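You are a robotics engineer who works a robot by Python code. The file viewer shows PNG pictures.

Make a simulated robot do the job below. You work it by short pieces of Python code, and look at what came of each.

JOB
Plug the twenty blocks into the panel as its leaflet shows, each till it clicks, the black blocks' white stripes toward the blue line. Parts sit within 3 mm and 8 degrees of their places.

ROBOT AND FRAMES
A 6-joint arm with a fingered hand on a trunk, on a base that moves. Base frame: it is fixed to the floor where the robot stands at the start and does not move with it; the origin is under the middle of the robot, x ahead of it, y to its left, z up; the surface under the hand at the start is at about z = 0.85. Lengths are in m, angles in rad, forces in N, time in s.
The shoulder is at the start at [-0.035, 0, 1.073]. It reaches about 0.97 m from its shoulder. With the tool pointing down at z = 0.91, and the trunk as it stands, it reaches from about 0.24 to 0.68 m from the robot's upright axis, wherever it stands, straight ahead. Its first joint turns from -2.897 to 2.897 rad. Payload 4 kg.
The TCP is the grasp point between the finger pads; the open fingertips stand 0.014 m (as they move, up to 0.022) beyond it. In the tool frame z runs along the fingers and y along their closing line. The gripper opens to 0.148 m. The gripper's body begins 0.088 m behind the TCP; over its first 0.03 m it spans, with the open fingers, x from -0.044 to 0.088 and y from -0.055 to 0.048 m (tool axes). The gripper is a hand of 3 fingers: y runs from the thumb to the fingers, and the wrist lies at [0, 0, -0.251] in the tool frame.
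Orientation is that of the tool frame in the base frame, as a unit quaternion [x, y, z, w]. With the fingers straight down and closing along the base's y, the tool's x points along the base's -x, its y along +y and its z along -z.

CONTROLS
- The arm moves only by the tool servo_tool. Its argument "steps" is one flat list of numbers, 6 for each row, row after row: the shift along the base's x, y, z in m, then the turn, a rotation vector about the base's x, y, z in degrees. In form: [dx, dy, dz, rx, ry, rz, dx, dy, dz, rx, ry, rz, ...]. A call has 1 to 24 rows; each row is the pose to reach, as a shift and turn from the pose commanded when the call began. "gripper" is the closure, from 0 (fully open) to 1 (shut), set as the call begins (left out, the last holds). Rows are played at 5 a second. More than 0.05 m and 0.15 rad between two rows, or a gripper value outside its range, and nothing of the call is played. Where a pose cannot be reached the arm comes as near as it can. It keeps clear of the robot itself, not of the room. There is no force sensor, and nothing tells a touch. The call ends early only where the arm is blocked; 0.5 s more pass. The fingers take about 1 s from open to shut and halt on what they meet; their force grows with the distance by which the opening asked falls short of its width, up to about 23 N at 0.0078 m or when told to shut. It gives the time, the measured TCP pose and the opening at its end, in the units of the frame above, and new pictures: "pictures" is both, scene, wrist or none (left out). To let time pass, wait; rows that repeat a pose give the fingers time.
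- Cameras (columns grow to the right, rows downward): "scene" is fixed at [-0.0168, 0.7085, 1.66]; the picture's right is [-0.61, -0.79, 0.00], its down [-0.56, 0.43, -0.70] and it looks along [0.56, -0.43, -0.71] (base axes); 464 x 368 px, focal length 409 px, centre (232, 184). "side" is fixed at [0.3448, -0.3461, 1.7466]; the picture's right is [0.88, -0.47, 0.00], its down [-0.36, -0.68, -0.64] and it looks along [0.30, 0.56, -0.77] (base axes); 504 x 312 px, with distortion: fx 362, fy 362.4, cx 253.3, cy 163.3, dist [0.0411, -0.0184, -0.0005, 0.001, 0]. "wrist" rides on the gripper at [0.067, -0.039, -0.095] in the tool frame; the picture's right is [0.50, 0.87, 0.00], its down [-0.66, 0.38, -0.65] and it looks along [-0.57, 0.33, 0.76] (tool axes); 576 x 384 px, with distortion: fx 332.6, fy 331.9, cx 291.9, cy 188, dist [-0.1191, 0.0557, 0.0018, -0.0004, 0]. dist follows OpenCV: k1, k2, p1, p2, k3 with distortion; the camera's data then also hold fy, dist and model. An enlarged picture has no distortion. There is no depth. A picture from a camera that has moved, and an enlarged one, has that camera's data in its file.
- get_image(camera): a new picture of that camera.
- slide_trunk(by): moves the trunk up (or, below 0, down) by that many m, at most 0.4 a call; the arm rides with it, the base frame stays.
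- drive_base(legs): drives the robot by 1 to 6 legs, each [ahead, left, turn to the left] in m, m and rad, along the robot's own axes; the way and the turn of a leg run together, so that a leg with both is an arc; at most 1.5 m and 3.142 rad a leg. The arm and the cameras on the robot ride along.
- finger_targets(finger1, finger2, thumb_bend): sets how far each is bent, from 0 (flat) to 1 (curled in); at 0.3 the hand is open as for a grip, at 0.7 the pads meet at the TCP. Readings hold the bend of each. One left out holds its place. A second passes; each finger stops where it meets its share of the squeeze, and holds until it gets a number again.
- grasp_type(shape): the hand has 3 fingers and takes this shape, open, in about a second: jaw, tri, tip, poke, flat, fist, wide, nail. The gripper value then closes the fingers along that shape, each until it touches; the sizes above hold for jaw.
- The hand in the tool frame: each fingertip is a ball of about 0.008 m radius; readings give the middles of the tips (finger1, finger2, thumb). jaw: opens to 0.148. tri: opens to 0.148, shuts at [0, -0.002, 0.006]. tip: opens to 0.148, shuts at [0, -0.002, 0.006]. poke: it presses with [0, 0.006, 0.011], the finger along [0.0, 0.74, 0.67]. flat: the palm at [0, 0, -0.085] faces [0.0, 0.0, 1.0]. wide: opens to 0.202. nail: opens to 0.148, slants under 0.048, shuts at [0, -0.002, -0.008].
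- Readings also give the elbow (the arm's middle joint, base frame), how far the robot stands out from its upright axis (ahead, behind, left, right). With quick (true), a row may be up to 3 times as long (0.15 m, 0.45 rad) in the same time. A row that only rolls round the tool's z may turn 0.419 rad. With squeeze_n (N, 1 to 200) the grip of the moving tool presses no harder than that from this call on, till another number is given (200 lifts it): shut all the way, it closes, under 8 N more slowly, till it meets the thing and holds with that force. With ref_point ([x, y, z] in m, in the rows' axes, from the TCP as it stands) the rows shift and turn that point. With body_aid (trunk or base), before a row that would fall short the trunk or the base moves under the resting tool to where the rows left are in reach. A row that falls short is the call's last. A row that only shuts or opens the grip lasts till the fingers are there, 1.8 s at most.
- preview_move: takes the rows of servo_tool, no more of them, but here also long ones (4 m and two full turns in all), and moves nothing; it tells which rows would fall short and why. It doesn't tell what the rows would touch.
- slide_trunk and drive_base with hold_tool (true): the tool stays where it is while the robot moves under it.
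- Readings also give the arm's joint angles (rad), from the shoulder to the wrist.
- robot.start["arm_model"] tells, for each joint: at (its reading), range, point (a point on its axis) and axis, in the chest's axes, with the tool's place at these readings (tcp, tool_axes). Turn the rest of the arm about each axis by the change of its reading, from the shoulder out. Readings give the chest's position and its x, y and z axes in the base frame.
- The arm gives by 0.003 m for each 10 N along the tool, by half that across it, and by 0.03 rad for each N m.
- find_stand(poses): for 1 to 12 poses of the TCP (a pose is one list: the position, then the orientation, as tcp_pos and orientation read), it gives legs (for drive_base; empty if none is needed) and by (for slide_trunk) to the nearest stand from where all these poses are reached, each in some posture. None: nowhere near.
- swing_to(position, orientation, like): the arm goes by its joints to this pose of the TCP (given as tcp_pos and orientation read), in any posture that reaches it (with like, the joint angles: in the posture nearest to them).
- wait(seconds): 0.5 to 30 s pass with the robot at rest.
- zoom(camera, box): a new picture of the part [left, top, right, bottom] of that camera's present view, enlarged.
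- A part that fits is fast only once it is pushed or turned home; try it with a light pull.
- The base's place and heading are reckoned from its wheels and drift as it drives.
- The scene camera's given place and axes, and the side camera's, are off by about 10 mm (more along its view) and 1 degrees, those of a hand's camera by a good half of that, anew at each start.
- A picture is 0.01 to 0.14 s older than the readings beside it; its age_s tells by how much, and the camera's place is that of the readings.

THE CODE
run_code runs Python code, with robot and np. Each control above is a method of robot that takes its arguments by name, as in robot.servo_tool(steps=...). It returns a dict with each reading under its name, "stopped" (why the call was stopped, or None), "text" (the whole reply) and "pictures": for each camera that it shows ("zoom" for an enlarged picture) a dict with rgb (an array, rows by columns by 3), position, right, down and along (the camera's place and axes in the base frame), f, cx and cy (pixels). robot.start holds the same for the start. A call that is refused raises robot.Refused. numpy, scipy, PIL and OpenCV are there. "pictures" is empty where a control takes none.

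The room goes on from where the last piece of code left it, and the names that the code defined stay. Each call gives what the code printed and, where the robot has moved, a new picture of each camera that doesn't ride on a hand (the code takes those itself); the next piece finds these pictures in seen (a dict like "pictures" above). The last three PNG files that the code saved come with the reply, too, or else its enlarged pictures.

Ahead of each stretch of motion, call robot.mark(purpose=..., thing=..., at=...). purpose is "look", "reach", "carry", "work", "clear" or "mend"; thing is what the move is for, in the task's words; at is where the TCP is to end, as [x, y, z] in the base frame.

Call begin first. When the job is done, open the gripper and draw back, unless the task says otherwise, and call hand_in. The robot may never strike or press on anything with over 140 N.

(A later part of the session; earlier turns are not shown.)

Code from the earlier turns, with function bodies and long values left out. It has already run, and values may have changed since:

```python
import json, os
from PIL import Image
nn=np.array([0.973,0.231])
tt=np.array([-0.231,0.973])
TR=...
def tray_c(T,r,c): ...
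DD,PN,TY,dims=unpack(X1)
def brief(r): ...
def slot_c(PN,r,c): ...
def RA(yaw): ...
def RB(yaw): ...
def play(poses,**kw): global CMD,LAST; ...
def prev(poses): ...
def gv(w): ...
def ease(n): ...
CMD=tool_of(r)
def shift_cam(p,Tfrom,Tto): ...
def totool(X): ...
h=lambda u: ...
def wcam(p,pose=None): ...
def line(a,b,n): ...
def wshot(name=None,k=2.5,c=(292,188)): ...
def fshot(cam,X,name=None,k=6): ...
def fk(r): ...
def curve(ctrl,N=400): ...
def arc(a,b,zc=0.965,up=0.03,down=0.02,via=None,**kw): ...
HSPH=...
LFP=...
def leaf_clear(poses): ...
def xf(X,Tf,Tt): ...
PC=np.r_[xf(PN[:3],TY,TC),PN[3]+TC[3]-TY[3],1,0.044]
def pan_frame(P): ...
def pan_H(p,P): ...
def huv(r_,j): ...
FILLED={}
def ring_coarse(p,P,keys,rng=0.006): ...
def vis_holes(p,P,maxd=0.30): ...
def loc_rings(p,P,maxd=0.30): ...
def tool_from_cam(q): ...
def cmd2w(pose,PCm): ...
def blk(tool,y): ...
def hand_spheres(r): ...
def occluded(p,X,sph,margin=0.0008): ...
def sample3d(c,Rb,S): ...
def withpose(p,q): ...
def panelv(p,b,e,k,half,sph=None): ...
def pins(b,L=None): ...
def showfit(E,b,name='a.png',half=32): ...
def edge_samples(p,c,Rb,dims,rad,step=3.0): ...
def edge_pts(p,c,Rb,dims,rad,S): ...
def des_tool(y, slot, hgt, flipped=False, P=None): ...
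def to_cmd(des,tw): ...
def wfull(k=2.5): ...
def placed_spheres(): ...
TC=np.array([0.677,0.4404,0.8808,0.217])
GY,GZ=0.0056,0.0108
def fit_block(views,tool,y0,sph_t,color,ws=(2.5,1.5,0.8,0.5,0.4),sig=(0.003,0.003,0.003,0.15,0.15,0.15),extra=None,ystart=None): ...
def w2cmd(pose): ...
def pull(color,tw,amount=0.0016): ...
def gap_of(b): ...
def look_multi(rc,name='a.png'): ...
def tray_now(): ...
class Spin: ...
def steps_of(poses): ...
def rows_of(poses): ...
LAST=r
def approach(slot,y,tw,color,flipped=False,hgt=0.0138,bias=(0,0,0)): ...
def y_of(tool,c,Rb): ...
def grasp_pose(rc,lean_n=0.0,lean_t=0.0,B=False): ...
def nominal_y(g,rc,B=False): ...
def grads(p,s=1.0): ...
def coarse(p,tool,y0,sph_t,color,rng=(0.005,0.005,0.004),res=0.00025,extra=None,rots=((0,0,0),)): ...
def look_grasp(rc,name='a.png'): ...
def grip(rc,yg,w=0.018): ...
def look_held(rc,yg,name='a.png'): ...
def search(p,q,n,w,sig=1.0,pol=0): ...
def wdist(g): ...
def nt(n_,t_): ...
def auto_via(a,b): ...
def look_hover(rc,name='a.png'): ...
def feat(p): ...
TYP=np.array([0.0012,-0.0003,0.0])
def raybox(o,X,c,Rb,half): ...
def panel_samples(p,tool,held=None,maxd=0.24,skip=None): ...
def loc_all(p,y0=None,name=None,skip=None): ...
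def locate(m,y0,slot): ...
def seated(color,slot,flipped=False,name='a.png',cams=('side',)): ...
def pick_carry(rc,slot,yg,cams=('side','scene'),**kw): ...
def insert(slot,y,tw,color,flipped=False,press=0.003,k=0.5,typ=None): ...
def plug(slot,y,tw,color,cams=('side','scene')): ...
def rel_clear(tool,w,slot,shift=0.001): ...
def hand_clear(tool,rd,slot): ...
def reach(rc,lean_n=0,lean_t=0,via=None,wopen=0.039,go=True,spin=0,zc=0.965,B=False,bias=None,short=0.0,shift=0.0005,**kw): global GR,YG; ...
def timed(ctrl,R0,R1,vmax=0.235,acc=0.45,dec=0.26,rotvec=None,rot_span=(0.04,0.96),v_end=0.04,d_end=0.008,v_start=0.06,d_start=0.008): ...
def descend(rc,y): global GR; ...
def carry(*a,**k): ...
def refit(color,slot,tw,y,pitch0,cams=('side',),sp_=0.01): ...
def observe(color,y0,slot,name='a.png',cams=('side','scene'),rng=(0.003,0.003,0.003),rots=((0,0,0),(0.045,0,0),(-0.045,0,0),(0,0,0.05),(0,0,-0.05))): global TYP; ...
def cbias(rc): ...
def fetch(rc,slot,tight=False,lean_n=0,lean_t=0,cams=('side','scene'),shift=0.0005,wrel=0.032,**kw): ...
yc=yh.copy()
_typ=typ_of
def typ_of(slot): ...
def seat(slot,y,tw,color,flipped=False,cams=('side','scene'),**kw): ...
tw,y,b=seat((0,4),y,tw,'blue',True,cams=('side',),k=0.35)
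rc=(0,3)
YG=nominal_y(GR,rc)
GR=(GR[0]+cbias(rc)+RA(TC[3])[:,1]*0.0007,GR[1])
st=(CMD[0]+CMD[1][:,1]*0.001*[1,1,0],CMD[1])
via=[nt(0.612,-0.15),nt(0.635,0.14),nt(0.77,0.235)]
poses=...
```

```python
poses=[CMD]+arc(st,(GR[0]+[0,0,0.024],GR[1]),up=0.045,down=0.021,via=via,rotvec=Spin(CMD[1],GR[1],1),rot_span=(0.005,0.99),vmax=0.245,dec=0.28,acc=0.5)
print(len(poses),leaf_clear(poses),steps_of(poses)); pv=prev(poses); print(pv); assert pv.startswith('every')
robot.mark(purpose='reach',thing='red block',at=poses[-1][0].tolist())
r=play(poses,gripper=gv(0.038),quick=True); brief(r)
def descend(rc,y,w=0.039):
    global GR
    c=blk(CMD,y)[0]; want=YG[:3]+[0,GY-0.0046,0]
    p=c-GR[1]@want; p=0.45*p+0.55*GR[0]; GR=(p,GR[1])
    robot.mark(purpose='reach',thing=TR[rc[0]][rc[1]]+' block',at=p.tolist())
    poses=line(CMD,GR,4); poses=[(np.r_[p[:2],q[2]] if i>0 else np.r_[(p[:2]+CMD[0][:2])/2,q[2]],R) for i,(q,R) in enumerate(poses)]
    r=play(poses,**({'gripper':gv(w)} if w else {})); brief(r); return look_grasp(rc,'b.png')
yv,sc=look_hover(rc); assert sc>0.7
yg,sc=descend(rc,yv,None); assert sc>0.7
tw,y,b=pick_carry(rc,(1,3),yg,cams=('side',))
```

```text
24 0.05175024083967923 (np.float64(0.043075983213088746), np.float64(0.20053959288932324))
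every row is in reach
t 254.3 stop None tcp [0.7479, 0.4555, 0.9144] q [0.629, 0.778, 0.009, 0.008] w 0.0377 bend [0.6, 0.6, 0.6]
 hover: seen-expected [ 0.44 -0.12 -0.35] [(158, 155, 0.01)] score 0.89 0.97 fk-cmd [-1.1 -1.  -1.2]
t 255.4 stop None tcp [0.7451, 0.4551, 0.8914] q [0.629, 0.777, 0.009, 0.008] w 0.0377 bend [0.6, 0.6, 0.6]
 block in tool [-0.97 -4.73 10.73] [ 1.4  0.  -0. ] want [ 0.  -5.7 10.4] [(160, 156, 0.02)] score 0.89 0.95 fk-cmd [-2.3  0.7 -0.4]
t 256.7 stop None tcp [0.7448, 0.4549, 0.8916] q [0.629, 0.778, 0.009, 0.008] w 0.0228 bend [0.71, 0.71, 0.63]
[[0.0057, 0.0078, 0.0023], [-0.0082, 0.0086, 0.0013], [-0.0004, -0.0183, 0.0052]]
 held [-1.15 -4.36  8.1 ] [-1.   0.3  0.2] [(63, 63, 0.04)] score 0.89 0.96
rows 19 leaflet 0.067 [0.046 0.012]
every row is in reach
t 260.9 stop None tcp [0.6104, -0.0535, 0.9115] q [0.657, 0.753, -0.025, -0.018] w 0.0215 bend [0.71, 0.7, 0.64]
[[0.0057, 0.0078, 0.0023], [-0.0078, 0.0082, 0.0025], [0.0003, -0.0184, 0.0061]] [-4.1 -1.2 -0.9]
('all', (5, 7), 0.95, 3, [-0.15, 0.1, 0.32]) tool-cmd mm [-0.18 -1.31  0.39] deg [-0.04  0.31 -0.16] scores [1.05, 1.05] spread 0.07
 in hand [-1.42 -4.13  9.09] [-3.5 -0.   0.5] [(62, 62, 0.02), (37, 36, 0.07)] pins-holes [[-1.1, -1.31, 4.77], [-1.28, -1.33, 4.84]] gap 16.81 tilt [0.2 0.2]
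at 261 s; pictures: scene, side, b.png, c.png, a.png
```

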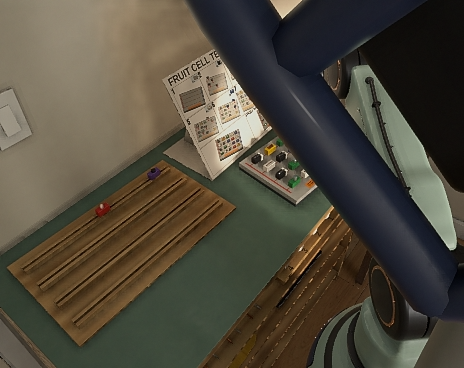

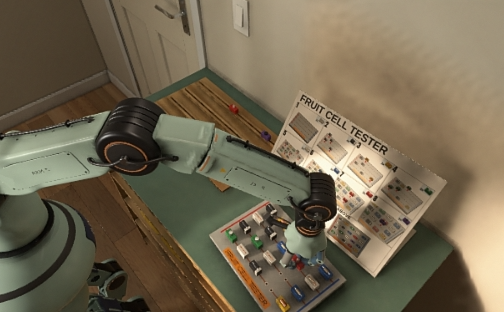

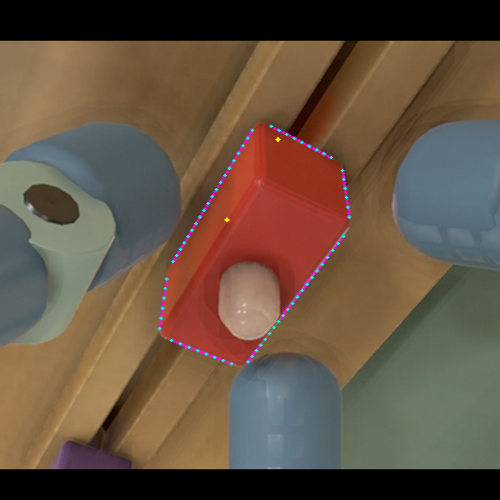

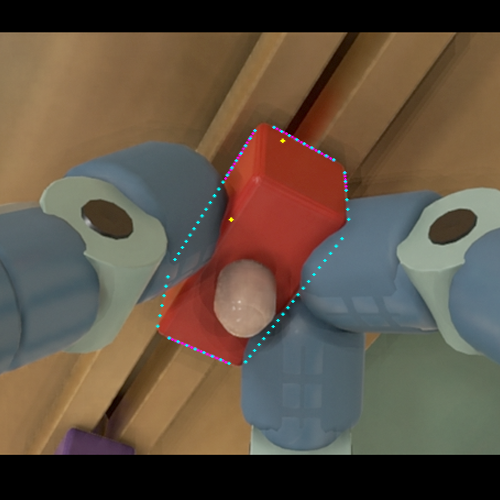

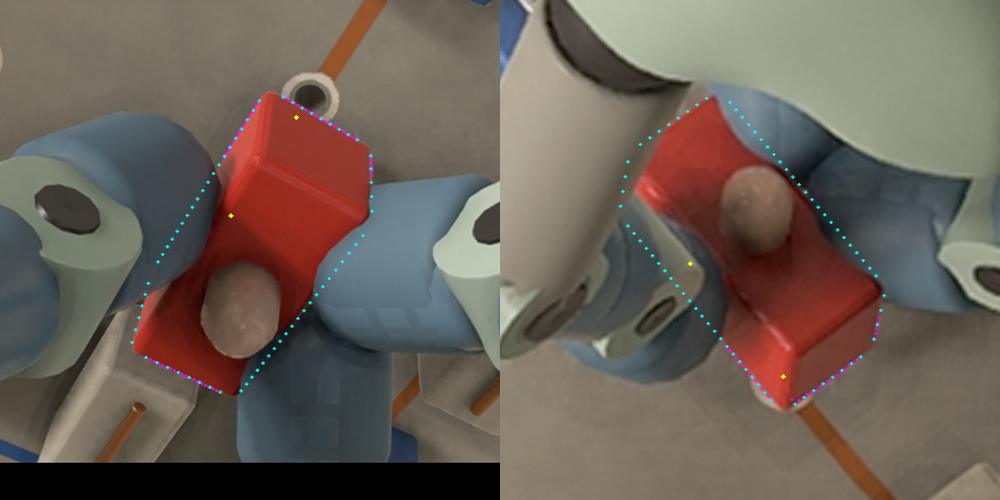

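```python
tw,y,b=plug((1,3),y,tw,'red',cams=('side',))
for w in (0.030,0.031,0.032,0.033):
    print(w,[ (s,np.round(rel_clear(tw,w,(1,3),s),4)) for s in (-0.001,0,0.001)])
```

```text
t 262.8 stop None tcp [0.6108, -0.0521, 0.8944] q [0.654, 0.756, -0.021, -0.019] w 0.0215 bend [0.71, 0.7, 0.64]
[[0.0057, 0.0078, 0.0023], [-0.0078, 0.0082, 0.0025], [0.0003, -0.0184, 0.0061]] [0.4 1.1 3.4]
SEAT ('all', (4, 7), 0.93, 3, [-0.08, 0.09, 0.25]) tool-cmd [ 0.59 -0.84  2.77] in hand [-1.41 -4.29  8.52] [-3.3  0.2  0.3] [(63, 62, 0.02), (34, 32, 0.05)] scores [0.95] gap -0.05 off [-0.04 -0.03]
t 263.4 stop None tcp [0.6108, -0.0517, 0.8949] q [0.655, 0.755, -0.022, -0.019] w 0.0212 bend [0.71, 0.7, 0.64]
SEAT ('all', (4, 7), 0.93, 3, [-0.1, 0.14, 0.33]) tool-cmd [ 0.76 -0.7  -1.73] in hand [-1.53 -4.44  8.99] [-3.3  0.2  0.3] [(62, 61, 0.01), (36, 34, 0.09)] scores [0.96] gap -0.04 off [-0.04 -0.03]
HELD
Traceback (most recent call last):
  File "code98", line 3, in <module>
    print(w,[ (s,np.round(rel_clear(tw,w,(1,3),s),4)) for s in (-0.001,0,0.001)])
                 ~~~~~~~~^^^^^^^^^^^^^^^^^^^^^^^^^^^
ValueError: setting an array element with a sequence. The requested array has an inhomogeneous shape after 1 dimensions. The detected shape was (2,) + inhomogeneous part.
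at 263 s; pictures: scene, side, a.png, b.png
```

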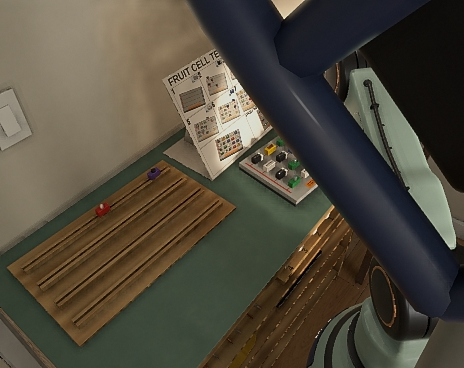

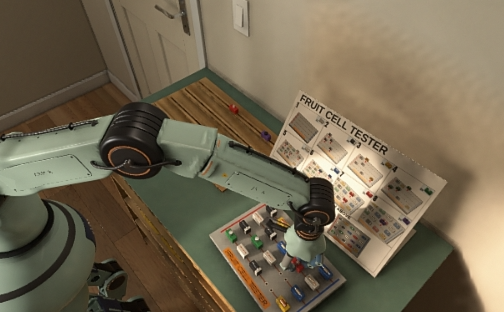

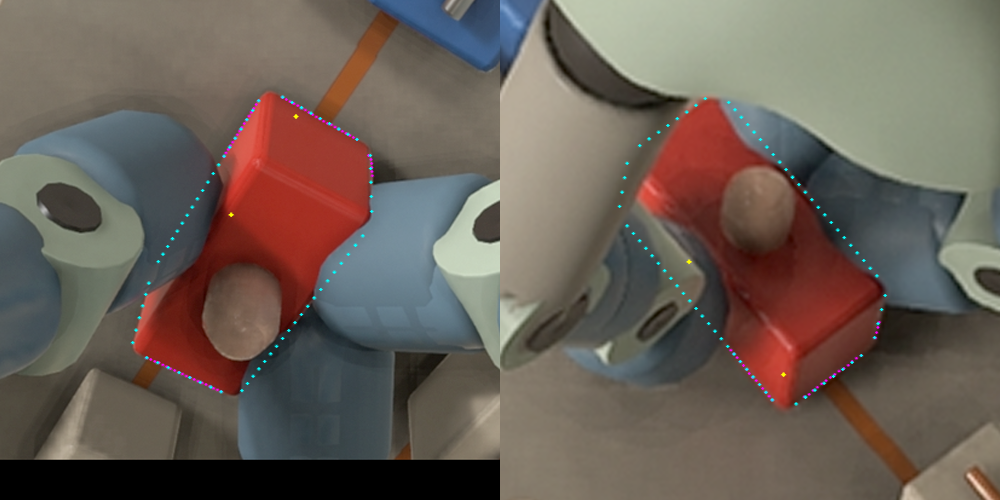

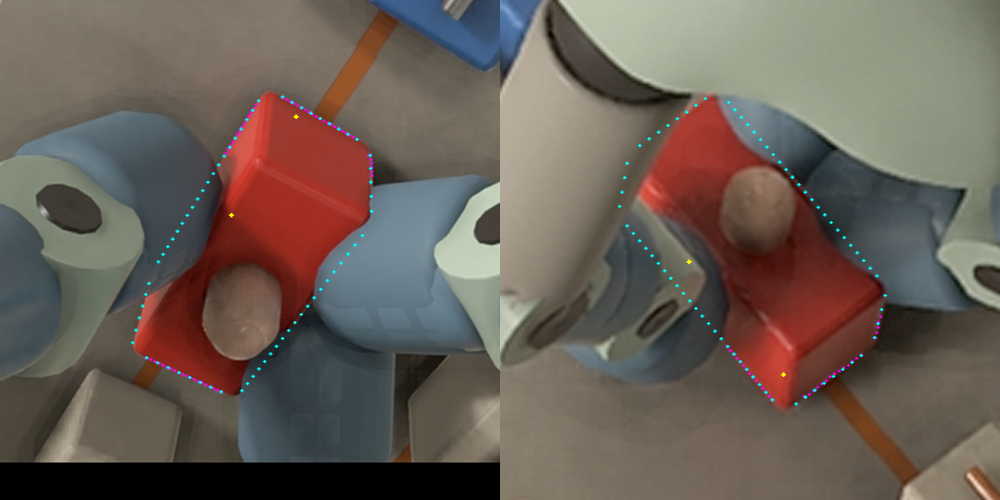

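```python
for w in (0.030,0.031,0.032,0.033):
    print(w,[ (s,rel_clear(tw,w,(1,3),s)) for s in (-0.001,0,0.001)])
print(FILLED)
```

```text
0.03 [(-0.001, (np.float64(0.8), (0, 4))), (0, (np.float64(-0.1), (0, 4))), (0.001, (np.float64(-0.9), (0, 4)))]
0.031 [(-0.001, (np.float64(0.5), (0, 4))), (0, (np.float64(-0.3), (0, 4))), (0.001, (np.float64(-1.1), (0, 4)))]
0.032 [(-0.001, (np.float64(0.3), (0, 4))), (0, (np.float64(-0.6), (0, 4))), (0.001, (np.float64(-1.4), (0, 4)))]
0.033 [(-0.001, (np.float64(0.1), (0, 4))), (0, (np.float64(-0.8), (0, 4))), (0.001, (np.float64(-1.6), (0, 4)))]
{(0, 0): 'black', (1, 1): 'black', (3, 2): 'black', (2, 0): 'black', (0, 1): 'yellow', (3, 4): 'yellow', (0, 2): 'green', (2, 1): 'green', (3, 0): 'green', (3, 1): 'white', (1, 0): 'white', (2, 2): 'white', (0, 3): 'white', (1, 4): 'white', (1, 2): 'blue', (2, 4): 'blue', (0, 4): 'blue', (1, 3): 'red'}
at 263 s; pictures: none, as the robot has not moved
```

```python
tw,y,b=fetch((0,2),(3,3),tight=True,wrel=0.031,shift=-0.001,cams=('side',),lean_n=1.5)
```

```text
rows 21 leaflet 0.071 [0.046 0.01 ] wrist 0.6983
every row is in reach
t 268.6 stop None tcp [0.7273, 0.5411, 0.9166] q [0.627, 0.779, 0.01, 0.008] w 0.0312 bend [0.62, 0.62, 0.62]
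 hover: seen-expected [-2.82  0.15  2.17] [(141, 140, 0.02)] score 0.83 0.97 fk-cmd [-0.6  2.5  1.5]
t 269.8 stop None tcp [0.729, 0.537, 0.89] q [0.627, 0.779, 0.01, 0.008] w 0.039 bend [0.6, 0.6, 0.6]
 block in tool [ 0.08 -4.87  9.98] [1.4 0.  0.1] want [-0.  -5.7 10.4] [(158, 143, 0.02)] score 0.89 0.89 fk-cmd [-0.9  1.6  0.4]
t 270.9 stop None tcp [0.727, 0.539, 0.8901] q [0.627, 0.779, 0.01, 0.008] w 0.0215 bend [0.71, 0.71, 0.64]
[[0.0065, 0.0082, 0.0008], [-0.0071, 0.0086, 0.0016], [0.0002, -0.0182, 0.0058]]
 held [ 0.16 -4.02  9.23] [0.3 0.9 0.4] [(67, 62, 0.01)] score 0.82 0.92
rows 21 leaflet 0.079 [0.046 0.011]
every row is in reach
t 275.6 stop None tcp [0.5252, -0.067, 0.9113] q [0.655, 0.755, -0.024, -0.016] w 0.0204 bend [0.7, 0.7, 0.64]
[[0.0078, 0.0081, 0.002], [-0.0071, 0.0086, 0.0016], [0.0002, -0.0189, 0.0053]] [1.1 0.2 0.1]
('all', (1, 9), 0.97, 0, None) tool-cmd mm [ 2.38 -1.49 -0.86] deg [ 0.   -0.15  0.15] scores [1.05, 1.05] spread 0.02
 in hand [-0.01 -4.02  9.79] [-4.  -0.1 -0.8] [(69, 69, 0.02), (37, 36, 0.01)] pins-holes [[1.58, -1.5, 3.88], [1.94, -1.44, 4.03]] gap 15.95 tilt [-0.8  0.4]
at 276 s; pictures: scene, side, b.png, c.png, a.png
```

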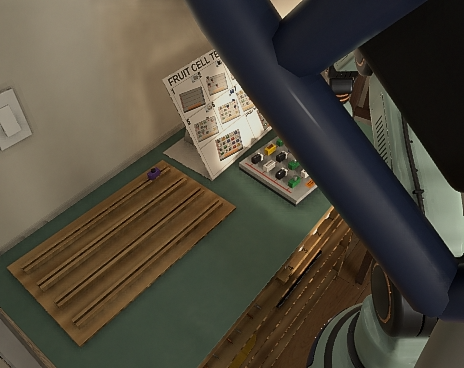

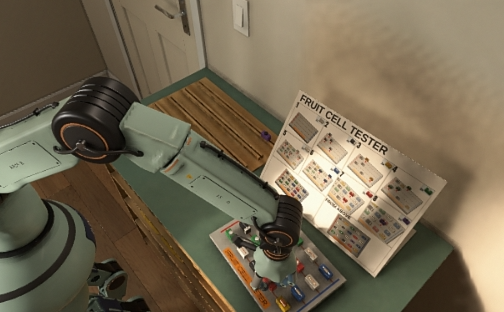

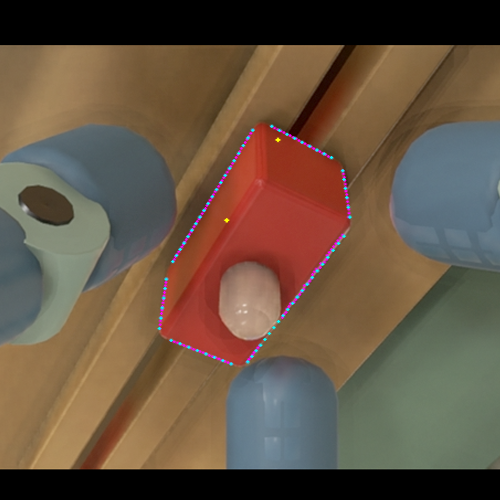

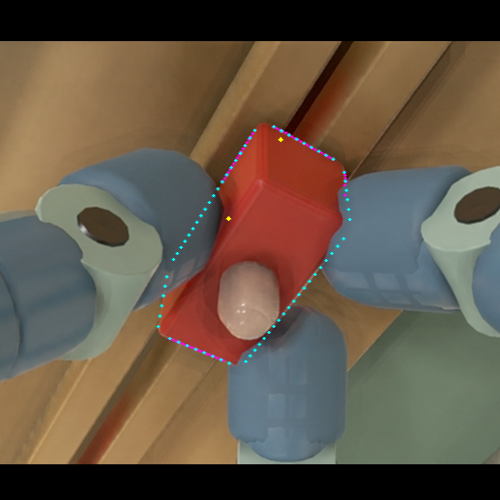

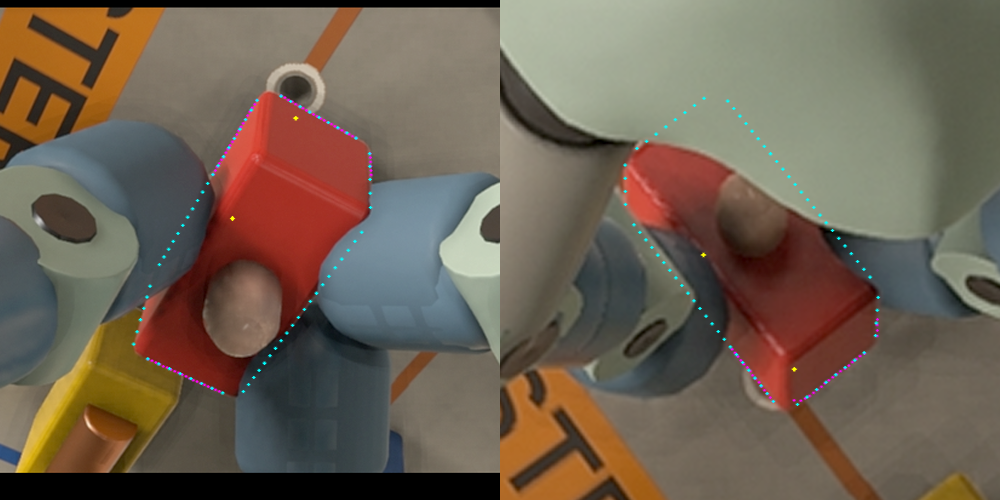

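```python
tw,y,b=plug((3,3),y,tw,'red',cams=('side',))
for w in (0.030,0.031,0.032,0.033):
    print(w,[ (s,rel_clear(tw,w,(3,3),s)) for s in (-0.001,0,0.001)])
```

```text
t 277.5 stop None tcp [0.5248, -0.0652, 0.8945] q [0.664, 0.747, -0.028, -0.023] w 0.0212 bend [0.7, 0.7, 0.64]
[[0.0078, 0.0081, 0.002], [-0.0071, 0.0086, 0.0016], [0.0002, -0.0189, 0.0053]] [-0.8  0.3  0.6]
SEAT ('all', (1, 9), 0.96, 1, None) tool-cmd [ 1.59 -0.7   2.09] in hand [-0.23 -3.85  8.88] [-4.3  0.6 -0.7] [(67, 66, 0.02), (37, 37, 0.09)] scores [0.97] gap 0.04 off [ 0.03 -0.01]
t 278.2 stop None tcp [0.5239, -0.0656, 0.8955] q [0.663, 0.748, -0.028, -0.023] w 0.0205 bend [0.7, 0.7, 0.64]
SEAT ('all', (1, 9), 0.96, 1, None) tool-cmd [ 1.45 -0.66 -1.59] in hand [-0.27 -3.67  9.47] [-4.3  0.5 -0.7] [(70, 68, 0.02), (37, 37, 0.09)] scores [0.96] gap 0.05 off [ 0.02 -0.  ]
HELD
0.03 [(-0.001, (np.float64(0.7), (2, 2))), (0, (np.float64(-0.2), (2, 2))), (0.001, (np.float64(-1.0), (2, 2)))]
0.031 [(-0.001, (np.float64(0.5), (2, 2))), (0, (np.float64(-0.4), (2, 2))), (0.001, (np.float64(-1.2), (2, 2)))]
0.032 [(-0.001, (np.float64(0.3), (2, 2))), (0, (np.float64(-0.6), (2, 2))), (0.001, (np.float64(-1.4), (2, 2)))]
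0.033 [(-0.001, (np.float64(0.1), (2, 2))), (0, (np.float64(-0.8), (2, 2))), (0.001, (np.float64(-1.6), (2, 2)))]
at 278 s; pictures: scene, side, a.png, b.png
```

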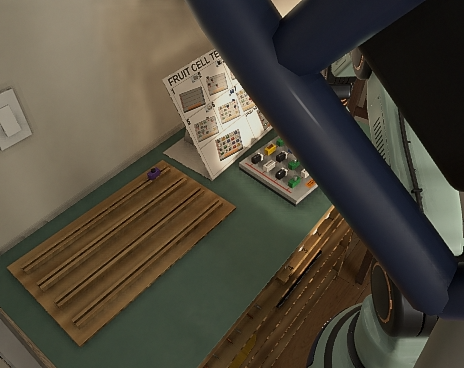

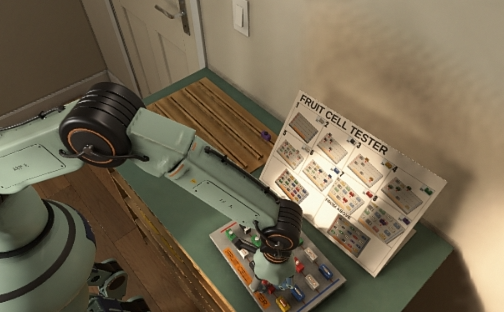

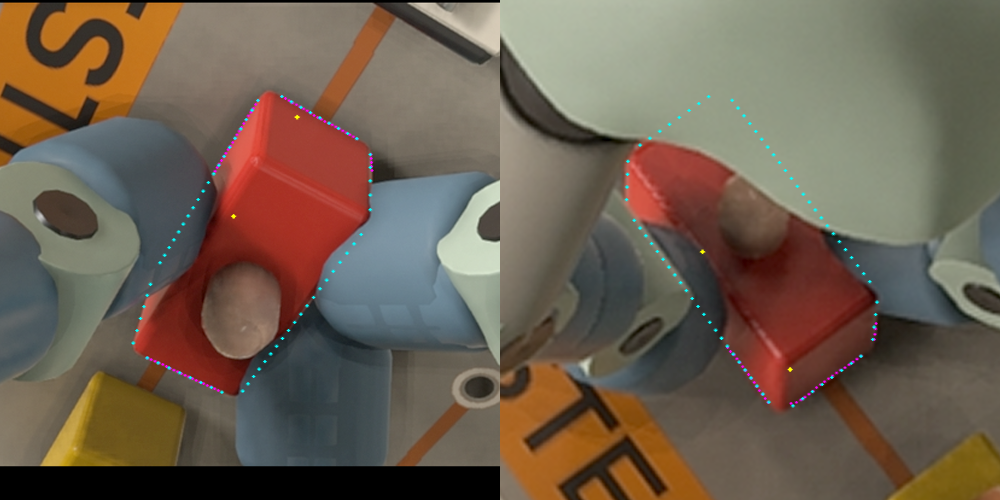

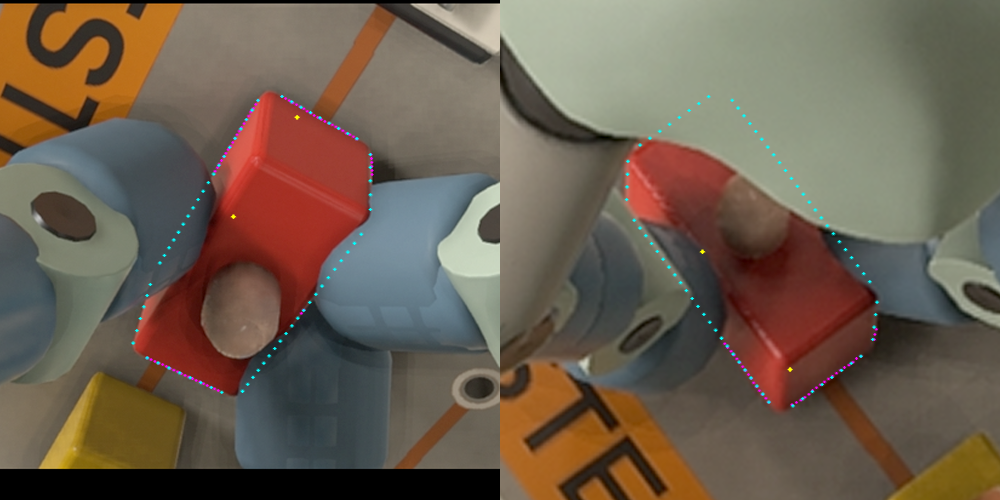

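```python
z1=robot.zoom(camera='scene',box=[128,152,178,192])
z2=robot.zoom(camera='side',box=[240,118,292,152])
```

```text
at 278 s; pictures: 1298_zoom.png, 1299_zoom.png
```

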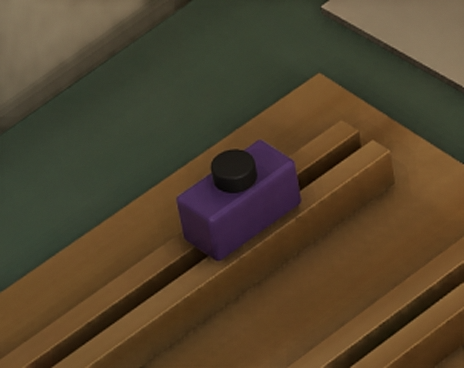

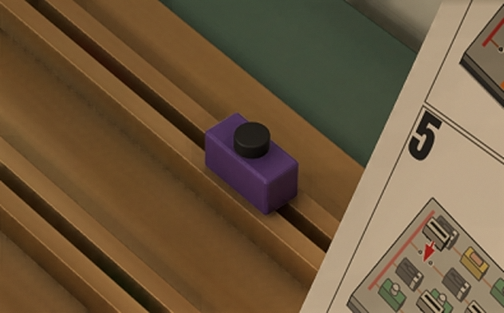

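```python
rc=(0,4)
via=auto_via(CMD[0],tray_c(TC,*rc)); print(via)
ps=reach(rc,1.5,0,wopen=0.031,short=0.024,via=via,shift=-0.001,bias=cbias(rc),go=False)
for p in ps: print(np.round([p[0][:2]@nn,p[0][:2]@tt,p[0][2]],3), round(leaf_clear([p]),3))
print(TR)
```

```text
[array([0.5401, 0.0225]), array([0.5944, 0.3319]), array([0.677 , 0.3515])]
rows 20 leaflet 0.031 [0.045 0.014] wrist 0.6987
every row is in reach
[ 0.495 -0.186  0.898] 0.181
[ 0.494 -0.185  0.907] 0.185
[ 0.495 -0.184  0.928] 0.192
[ 0.5   -0.171  0.949] 0.197
[ 0.515 -0.139  0.96 ] 0.189
[ 0.533 -0.097  0.965] 0.175
[ 0.551 -0.056  0.967] 0.16
[ 0.569 -0.014  0.968] 0.144
[0.588 0.027 0.969] 0.127
[0.608 0.067 0.969] 0.109
[0.63  0.107 0.969] 0.093
[0.656 0.144 0.969] 0.074
[0.69  0.174 0.969] 0.058
[0.733 0.185 0.967] 0.041
[0.773 0.186 0.963] 0.034
[0.802 0.186 0.956] 0.041
[0.82  0.186 0.946] 0.033
[0.828 0.186 0.932] 0.031
[0.83  0.186 0.921] 0.031
[0.83  0.186 0.915] 0.031
[['yellow', 'yellow', 'red', 'red', 'purple'], ['black', 'black', 'green', 'green', 'green'], ['blue', 'blue', 'blue', 'black', 'black'], ['white', 'white', 'white', 'white', 'white']]
at 278 s; pictures: scene, side
```

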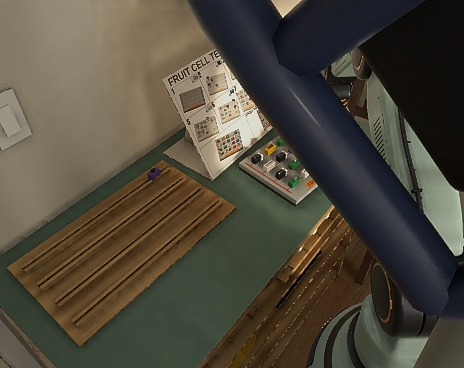

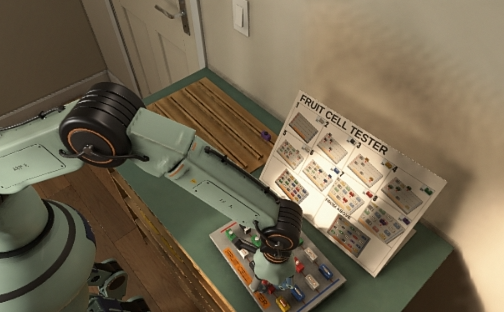

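```python
print(HSPH)
L=np.c_[LFP[:,:2]@nn,LFP[:,:2]@tt,LFP[:,2]]
print(L.min(0),L.max(0))
for zz in (0.87,0.9,0.95,1.0,1.05,1.1):
    s=L[np.abs(L[:,2]-zz)<0.01]
    if len(s): print(zz, s[np.argmax(s[:,1])].round(3), s[np.argmin(s[:,1])].round(3))
p,R=GR
for c,r_ in HSPH:
    q=p+R@c; print(np.round(c,3),r_,np.round([q[:2]@nn,q[:2]@tt,q[2]],3),round(np.linalg.norm(LFP-q,axis=1).min()-r_,3))
print(LAST['elbow'] if 'elbow' in LAST else LAST.keys())
```

```text
[(array([ 0.  ,  0.  , -0.11]), 0.058), (array([ 0.  ,  0.  , -0.15]), 0.05), (array([ 0. ,  0. , -0.2]), 0.05), (array([ 0.   ,  0.   , -0.251]), 0.07), (array([ 0.075, -0.043, -0.102]), 0.025), (array([0.0286, 0.0165, 0.006 ]), 0.013), (array([ 0.0416,  0.024 , -0.011 ]), 0.013), (array([ 0.052,  0.03 , -0.042]), 0.013), (array([ 0.0433,  0.025 , -0.07  ]), 0.013), (array([-0.0286,  0.0165,  0.006 ]), 0.013), (array([-0.0416,  0.024 , -0.011 ]), 0.013), (array([-0.052,  0.03 , -0.042]), 0.013), (array([-0.0433,  0.025 , -0.07  ]), 0.013), (array([-0.   , -0.033,  0.006]), 0.013), (array([-0.   , -0.048, -0.011]), 0.013), (array([-0.   , -0.06 , -0.042]), 0.013), (array([-0.  , -0.05, -0.07]), 0.013)]
[ 0.7038 -0.3388  0.85  ] [0.8746 0.0904 1.114 ]
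0.87 [0.873 0.09  0.864] [ 0.722 -0.339  0.863]
0.9 [0.871 0.09  0.891] [ 0.738 -0.338  0.89 ]
0.95 [0.866 0.09  0.945] [ 0.769 -0.337  0.944]
1.0 [0.862 0.09  0.992] [ 0.797 -0.336  0.991]
1.05 [0.857 0.089 1.046] [ 0.828 -0.335  1.045]
1.1 [0.853 0.089 1.094] [ 0.856 -0.334  1.092]
[ 0.    0.   -0.11] 0.058 [0.827 0.186 1.001] 0.044
[ 0.    0.   -0.15] 0.05 [0.826 0.186 1.041] 0.049
[ 0.   0.  -0.2] 0.05 [0.824 0.186 1.091] 0.048
[ 0.     0.    -0.251] 0.07 [0.823 0.186 1.142] 0.035
[ 0.075 -0.043 -0.102] 0.025 [0.786 0.261 0.992] 0.15
[0.029 0.016 0.006] 0.013 [0.847 0.214 0.886] 0.113
[ 0.042  0.024 -0.011] 0.013 [0.854 0.227 0.903] 0.124
[ 0.052  0.03  -0.042] 0.013 [0.86  0.237 0.934] 0.134
[ 0.043  0.025 -0.07 ] 0.013 [0.854 0.228 0.962] 0.126
[-0.029  0.016  0.006] 0.013 [0.846 0.157 0.886] 0.058
[-0.042  0.024 -0.011] 0.013 [0.853 0.144 0.903] 0.043
[-0.052  0.03  -0.042] 0.013 [0.858 0.133 0.934] 0.031
[-0.043  0.025 -0.07 ] 0.013 [0.852 0.142 0.962] 0.041
[-0.    -0.033  0.006] 0.013 [0.797 0.186 0.884] 0.107
[-0.    -0.048 -0.011] 0.013 [0.781 0.186 0.901] 0.097
[-0.    -0.06  -0.042] 0.013 [0.769 0.187 0.932] 0.089
[-0.   -0.05 -0.07] 0.013 [0.778 0.187 0.96 ] 0.088
[0.3264, 0.123, 1.3472]
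at 278 s; pictures: none, as the robot has not moved
```

```python
tw,y,b=fetch((0,4),(2,3),tight=True,wrel=0.031,shift=-0.001,cams=('side',),lean_n=1.5)
print(hand_clear(des_tool(y,(2,3),0.0),LAST,(2,3)))
```

```text
rows 20 leaflet 0.031 [0.045 0.014] wrist 0.6987
every row is in reach
t 283.2 stop None tcp [0.7661, 0.3734, 0.9129] q [0.628, 0.779, 0.009, 0.008] w 0.0305 bend [0.62, 0.62, 0.62]
 hover: seen-expected [-1.39 -1.48 -1.5 ] [(118, 118, 0.01)] score 0.81 0.99 fk-cmd [ 0.3  0.4 -3.3]
t 284.3 stop None tcp [0.7633, 0.3705, 0.8901] q [0.628, 0.778, 0.011, 0.008] w 0.0385 bend [0.59, 0.6, 0.6]
 block in tool [ 1.58 -4.72  9.9 ] [1.7 0.1 0.2] want [ 0.  -5.7 10.4] [(150, 150, 0.01)] score 0.82 0.99 fk-cmd [-0.6 -2.3 -3.6]
t 285.6 stop None tcp [0.7631, 0.3705, 0.8905] q [0.628, 0.778, 0.01, 0.009] w 0.0204 bend [0.71, 0.7, 0.63]
[[0.0051, 0.0072, 0.0028], [-0.0072, 0.0072, 0.0033], [-0.0001, -0.0194, 0.0057]]
 held [ 0.92 -4.95  7.76] [-1.6 -0.8  0.4] [(67, 67, 0.03)] score 0.8 0.97
rows 19 leaflet 0.031 [0.045 0.012]
every row is in reach
t 289.9 stop None tcp [0.5691, -0.0614, 0.9103] q [0.654, 0.756, -0.02, -0.022] w 0.02 bend [0.7, 0.7, 0.63]
[[0.0077, 0.0071, 0.0034], [-0.0077, 0.0075, 0.0029], [-0.0001, -0.0194, 0.0057]] [-1.3 -1.1 -1.7]
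('all', (0, 9), 0.96, 0, None) tool-cmd mm [ 1.1  -0.78 -0.59] deg [0.12 0.04 0.21] scores [1.02, 1.02] spread 0.04
 in hand [ 0.85 -5.25  8.5 ] [-2.5 -0.5 -0.3] [(65, 64, 0.02), (30, 30, 0.01)] pins-holes [[-1.1, -0.7, 4.1], [-0.86, -0.66, 4.11]] gap 16.1 tilt [1.  0.2]
(np.float64(4.2), (3, 3))
at 290 s; pictures: scene, side, b.png, c.png, a.png
```

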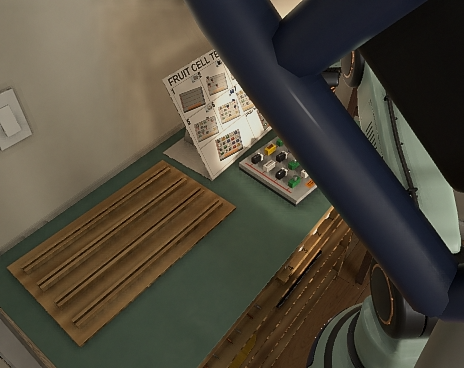

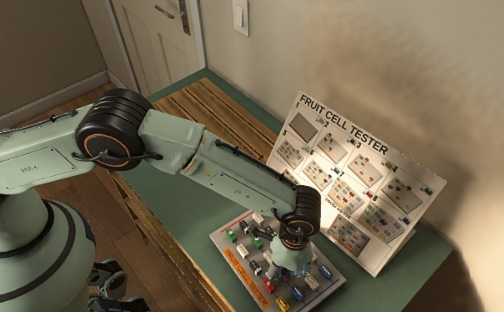

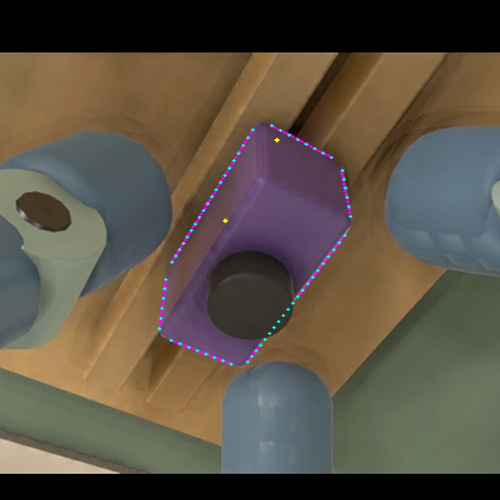

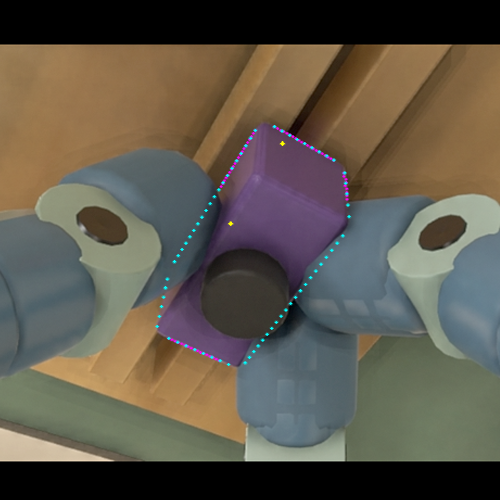

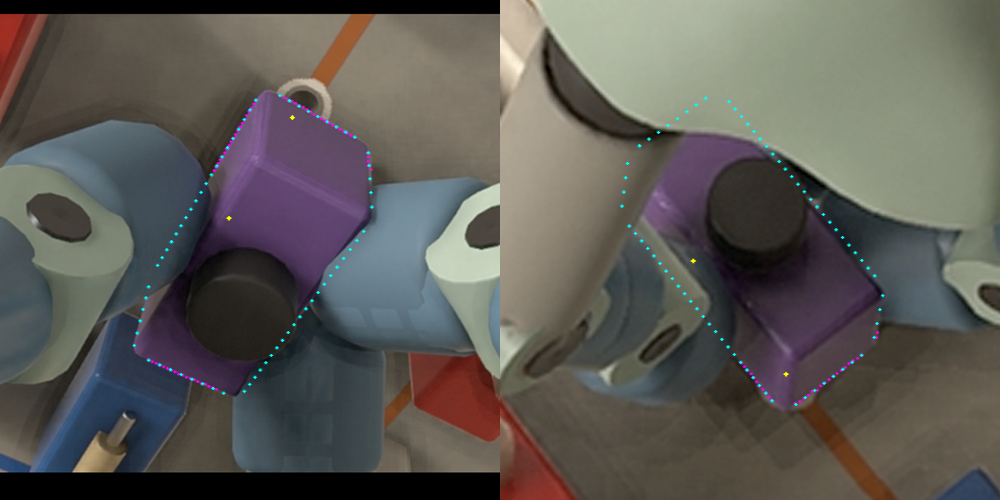

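```python
tw,y,b=plug((2,3),y,tw,'purple',cams=('side',))
for w in (0.030,0.031,0.032,0.033):
    print(w,[ (s,rel_clear(tw,w,(2,3),s)) for s in (-0.001,0,0.001)])
```

```text
t 291.8 stop None tcp [0.568, -0.0618, 0.8937] q [0.661, 0.75, -0.014, -0.018] w 0.0196 bend [0.7, 0.7, 0.64]
[[0.0069, 0.0083, 0.0024], [-0.0074, 0.0081, 0.0033], [-0.0001, -0.0194, 0.0057]] [-1.6 -0.1  0.5]
SEAT ('all', (0, 10), 0.97, 0, None) tool-cmd [ 0.84 -0.55  2.45] in hand [ 0.81 -4.93  7.94] [-2.5 -0.5 -0.7] [(68, 60, 0.02), (30, 30, 0.1)] scores [0.9] gap 0.02 off [ 0.01 -0.  ]
t 292.3 stop None tcp [0.568, -0.0599, 0.8957] q [0.661, 0.75, -0.015, -0.019] w 0.0193 bend [0.7, 0.7, 0.64]
SEAT ('all', (0, 10), 0.97, 0, None) tool-cmd [ 0.87 -0.48 -1.31] in hand [ 0.77 -4.92  8.79] [-2.7 -0.5 -0.7] [(64, 62, 0.02), (29, 28, 0.09)] scores [0.95] gap 0.07 off [-0.01  0.02]
HELD
0.03 [(-0.001, (np.float64(0.6), (1, 2))), (0, (np.float64(-0.2), (1, 4))), (0.001, (np.float64(-1.1), (1, 4)))]
0.031 [(-0.001, (np.float64(0.4), (1, 2))), (0, (np.float64(-0.4), (1, 2))), (0.001, (np.float64(-1.2), (1, 4)))]
0.032 [(-0.001, (np.float64(0.2), (1, 2))), (0, (np.float64(-0.6), (1, 2))), (0.001, (np.float64(-1.4), (1, 2)))]
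0.033 [(-0.001, (np.float64(-0.0), (1, 2))), (0, (np.float64(-0.8), (1, 2))), (0.001, (np.float64(-1.6), (1, 2)))]
at 292 s; pictures: scene, side, a.png, b.png
```

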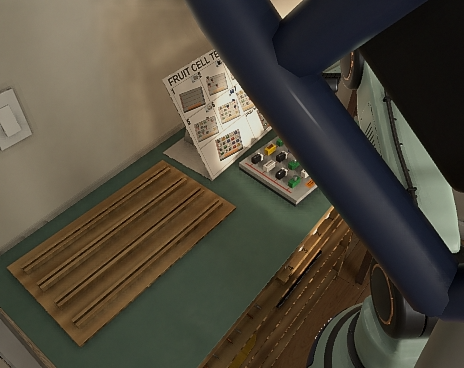

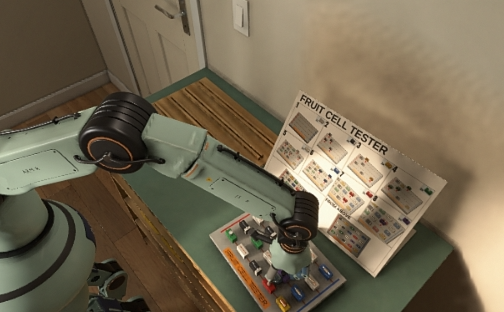

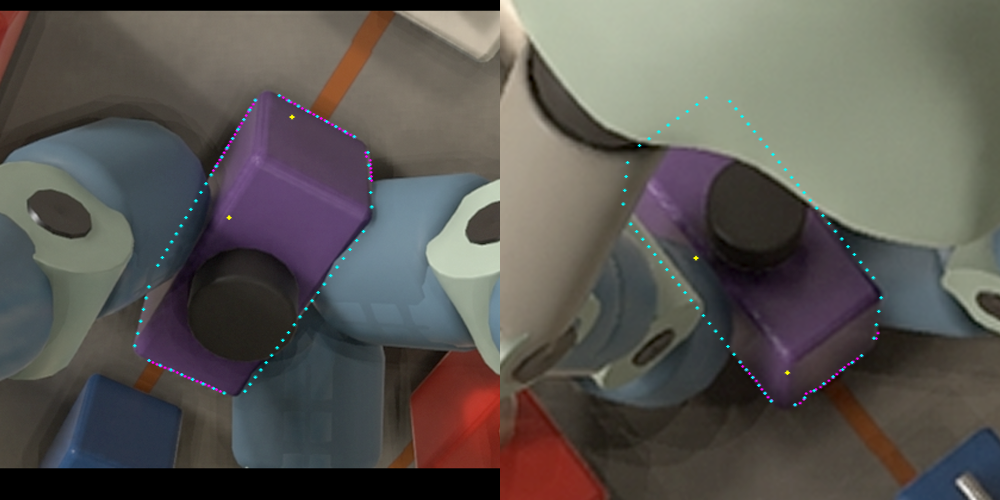

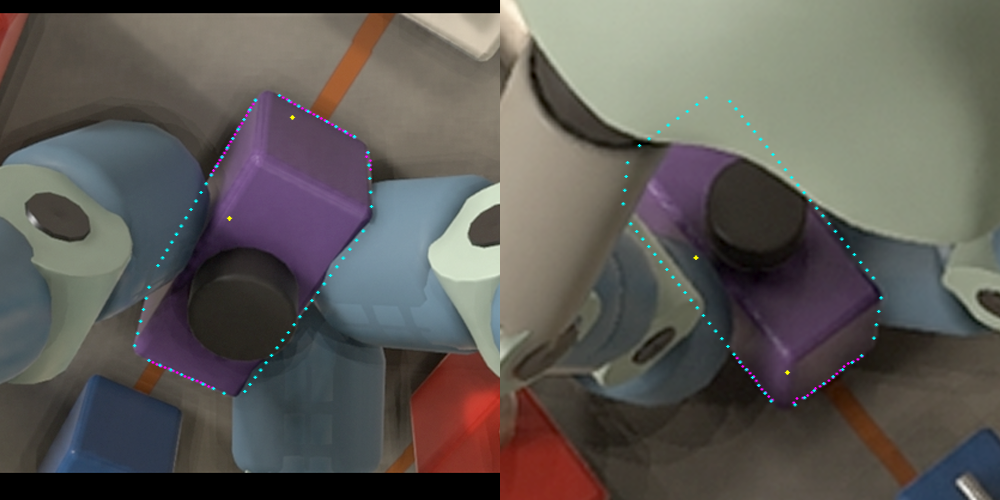

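```python
R0=CMD[1]; p0=CMD[0]+R0[:,1]*(-0.001)*[1,1,0]
up=[(p0+[0,0,h],R0) for h in (0.008,0.028,0.055,0.075)]
pa=up[-1][0]; pe=np.r_[nt(0.52,0.10)[:2],1.03]
c=[pa,pa+[0,0,0.02],np.r_[(pa+(pe-pa)*0.3)[:2],1.02],pe]
back=timed(c,R0,R0)
print(len(back),leaf_clear(up+back),steps_of([CMD]+up+back),prev([CMD]+up+back))
assert leaf_clear(up+back)>0.08
robot.mark(purpose='clear',thing='purple block',at=pe.tolist())
r=play([CMD]+up,gripper=gv(0.031)); brief(r)
assert not r.get('bad')
r=play(back,gripper=0.0); brief(r)
```

```text
11 0.14305706533682228 (np.float64(0.04524558373081155), np.float64(0.0)) every row is in reach
t 294.4 stop None tcp [0.569, -0.0622, 0.9699] q [0.661, 0.75, -0.013, -0.018] w 0.0295 bend [0.62, 0.62, 0.62]
t 296.9 stop None tcp [0.4818, 0.2174, 1.0296] q [0.661, 0.75, -0.014, -0.017] w 0.1473 bend [0.3, 0.3, 0.3]
at 297 s; pictures: scene, side
```

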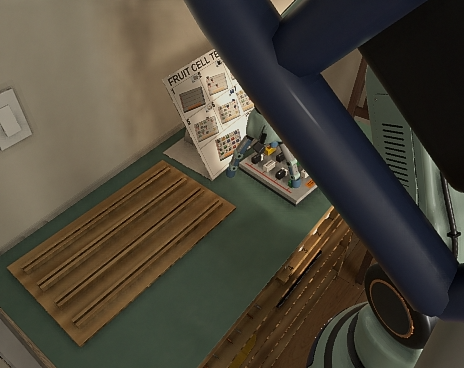

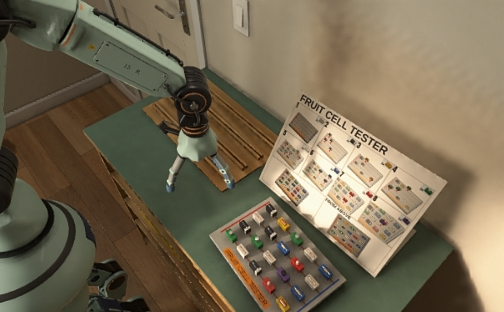

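```python
pz=fshot('side',slot_c(PN,1,2)*0.5+slot_c(PN,2,2)*0.5,'a.png',2.6)
z=robot.zoom(camera='side',box=[305,205,392,259]); Image.fromarray(z['pictures']['zoom']['rgb']).resize((1260,780),Image.LANCZOS).save('b.png')
s0=robot.start['pictures']['side']['rgb']; s1=robot.get_image(camera='side')['pictures']['side']['rgb']
Image.fromarray(np.vstack([s0,s1])).resize((1008,1248),Image.LANCZOS).save('c.png')
```

```text
at 297 s; pictures: a.png, b.png, c.png
```

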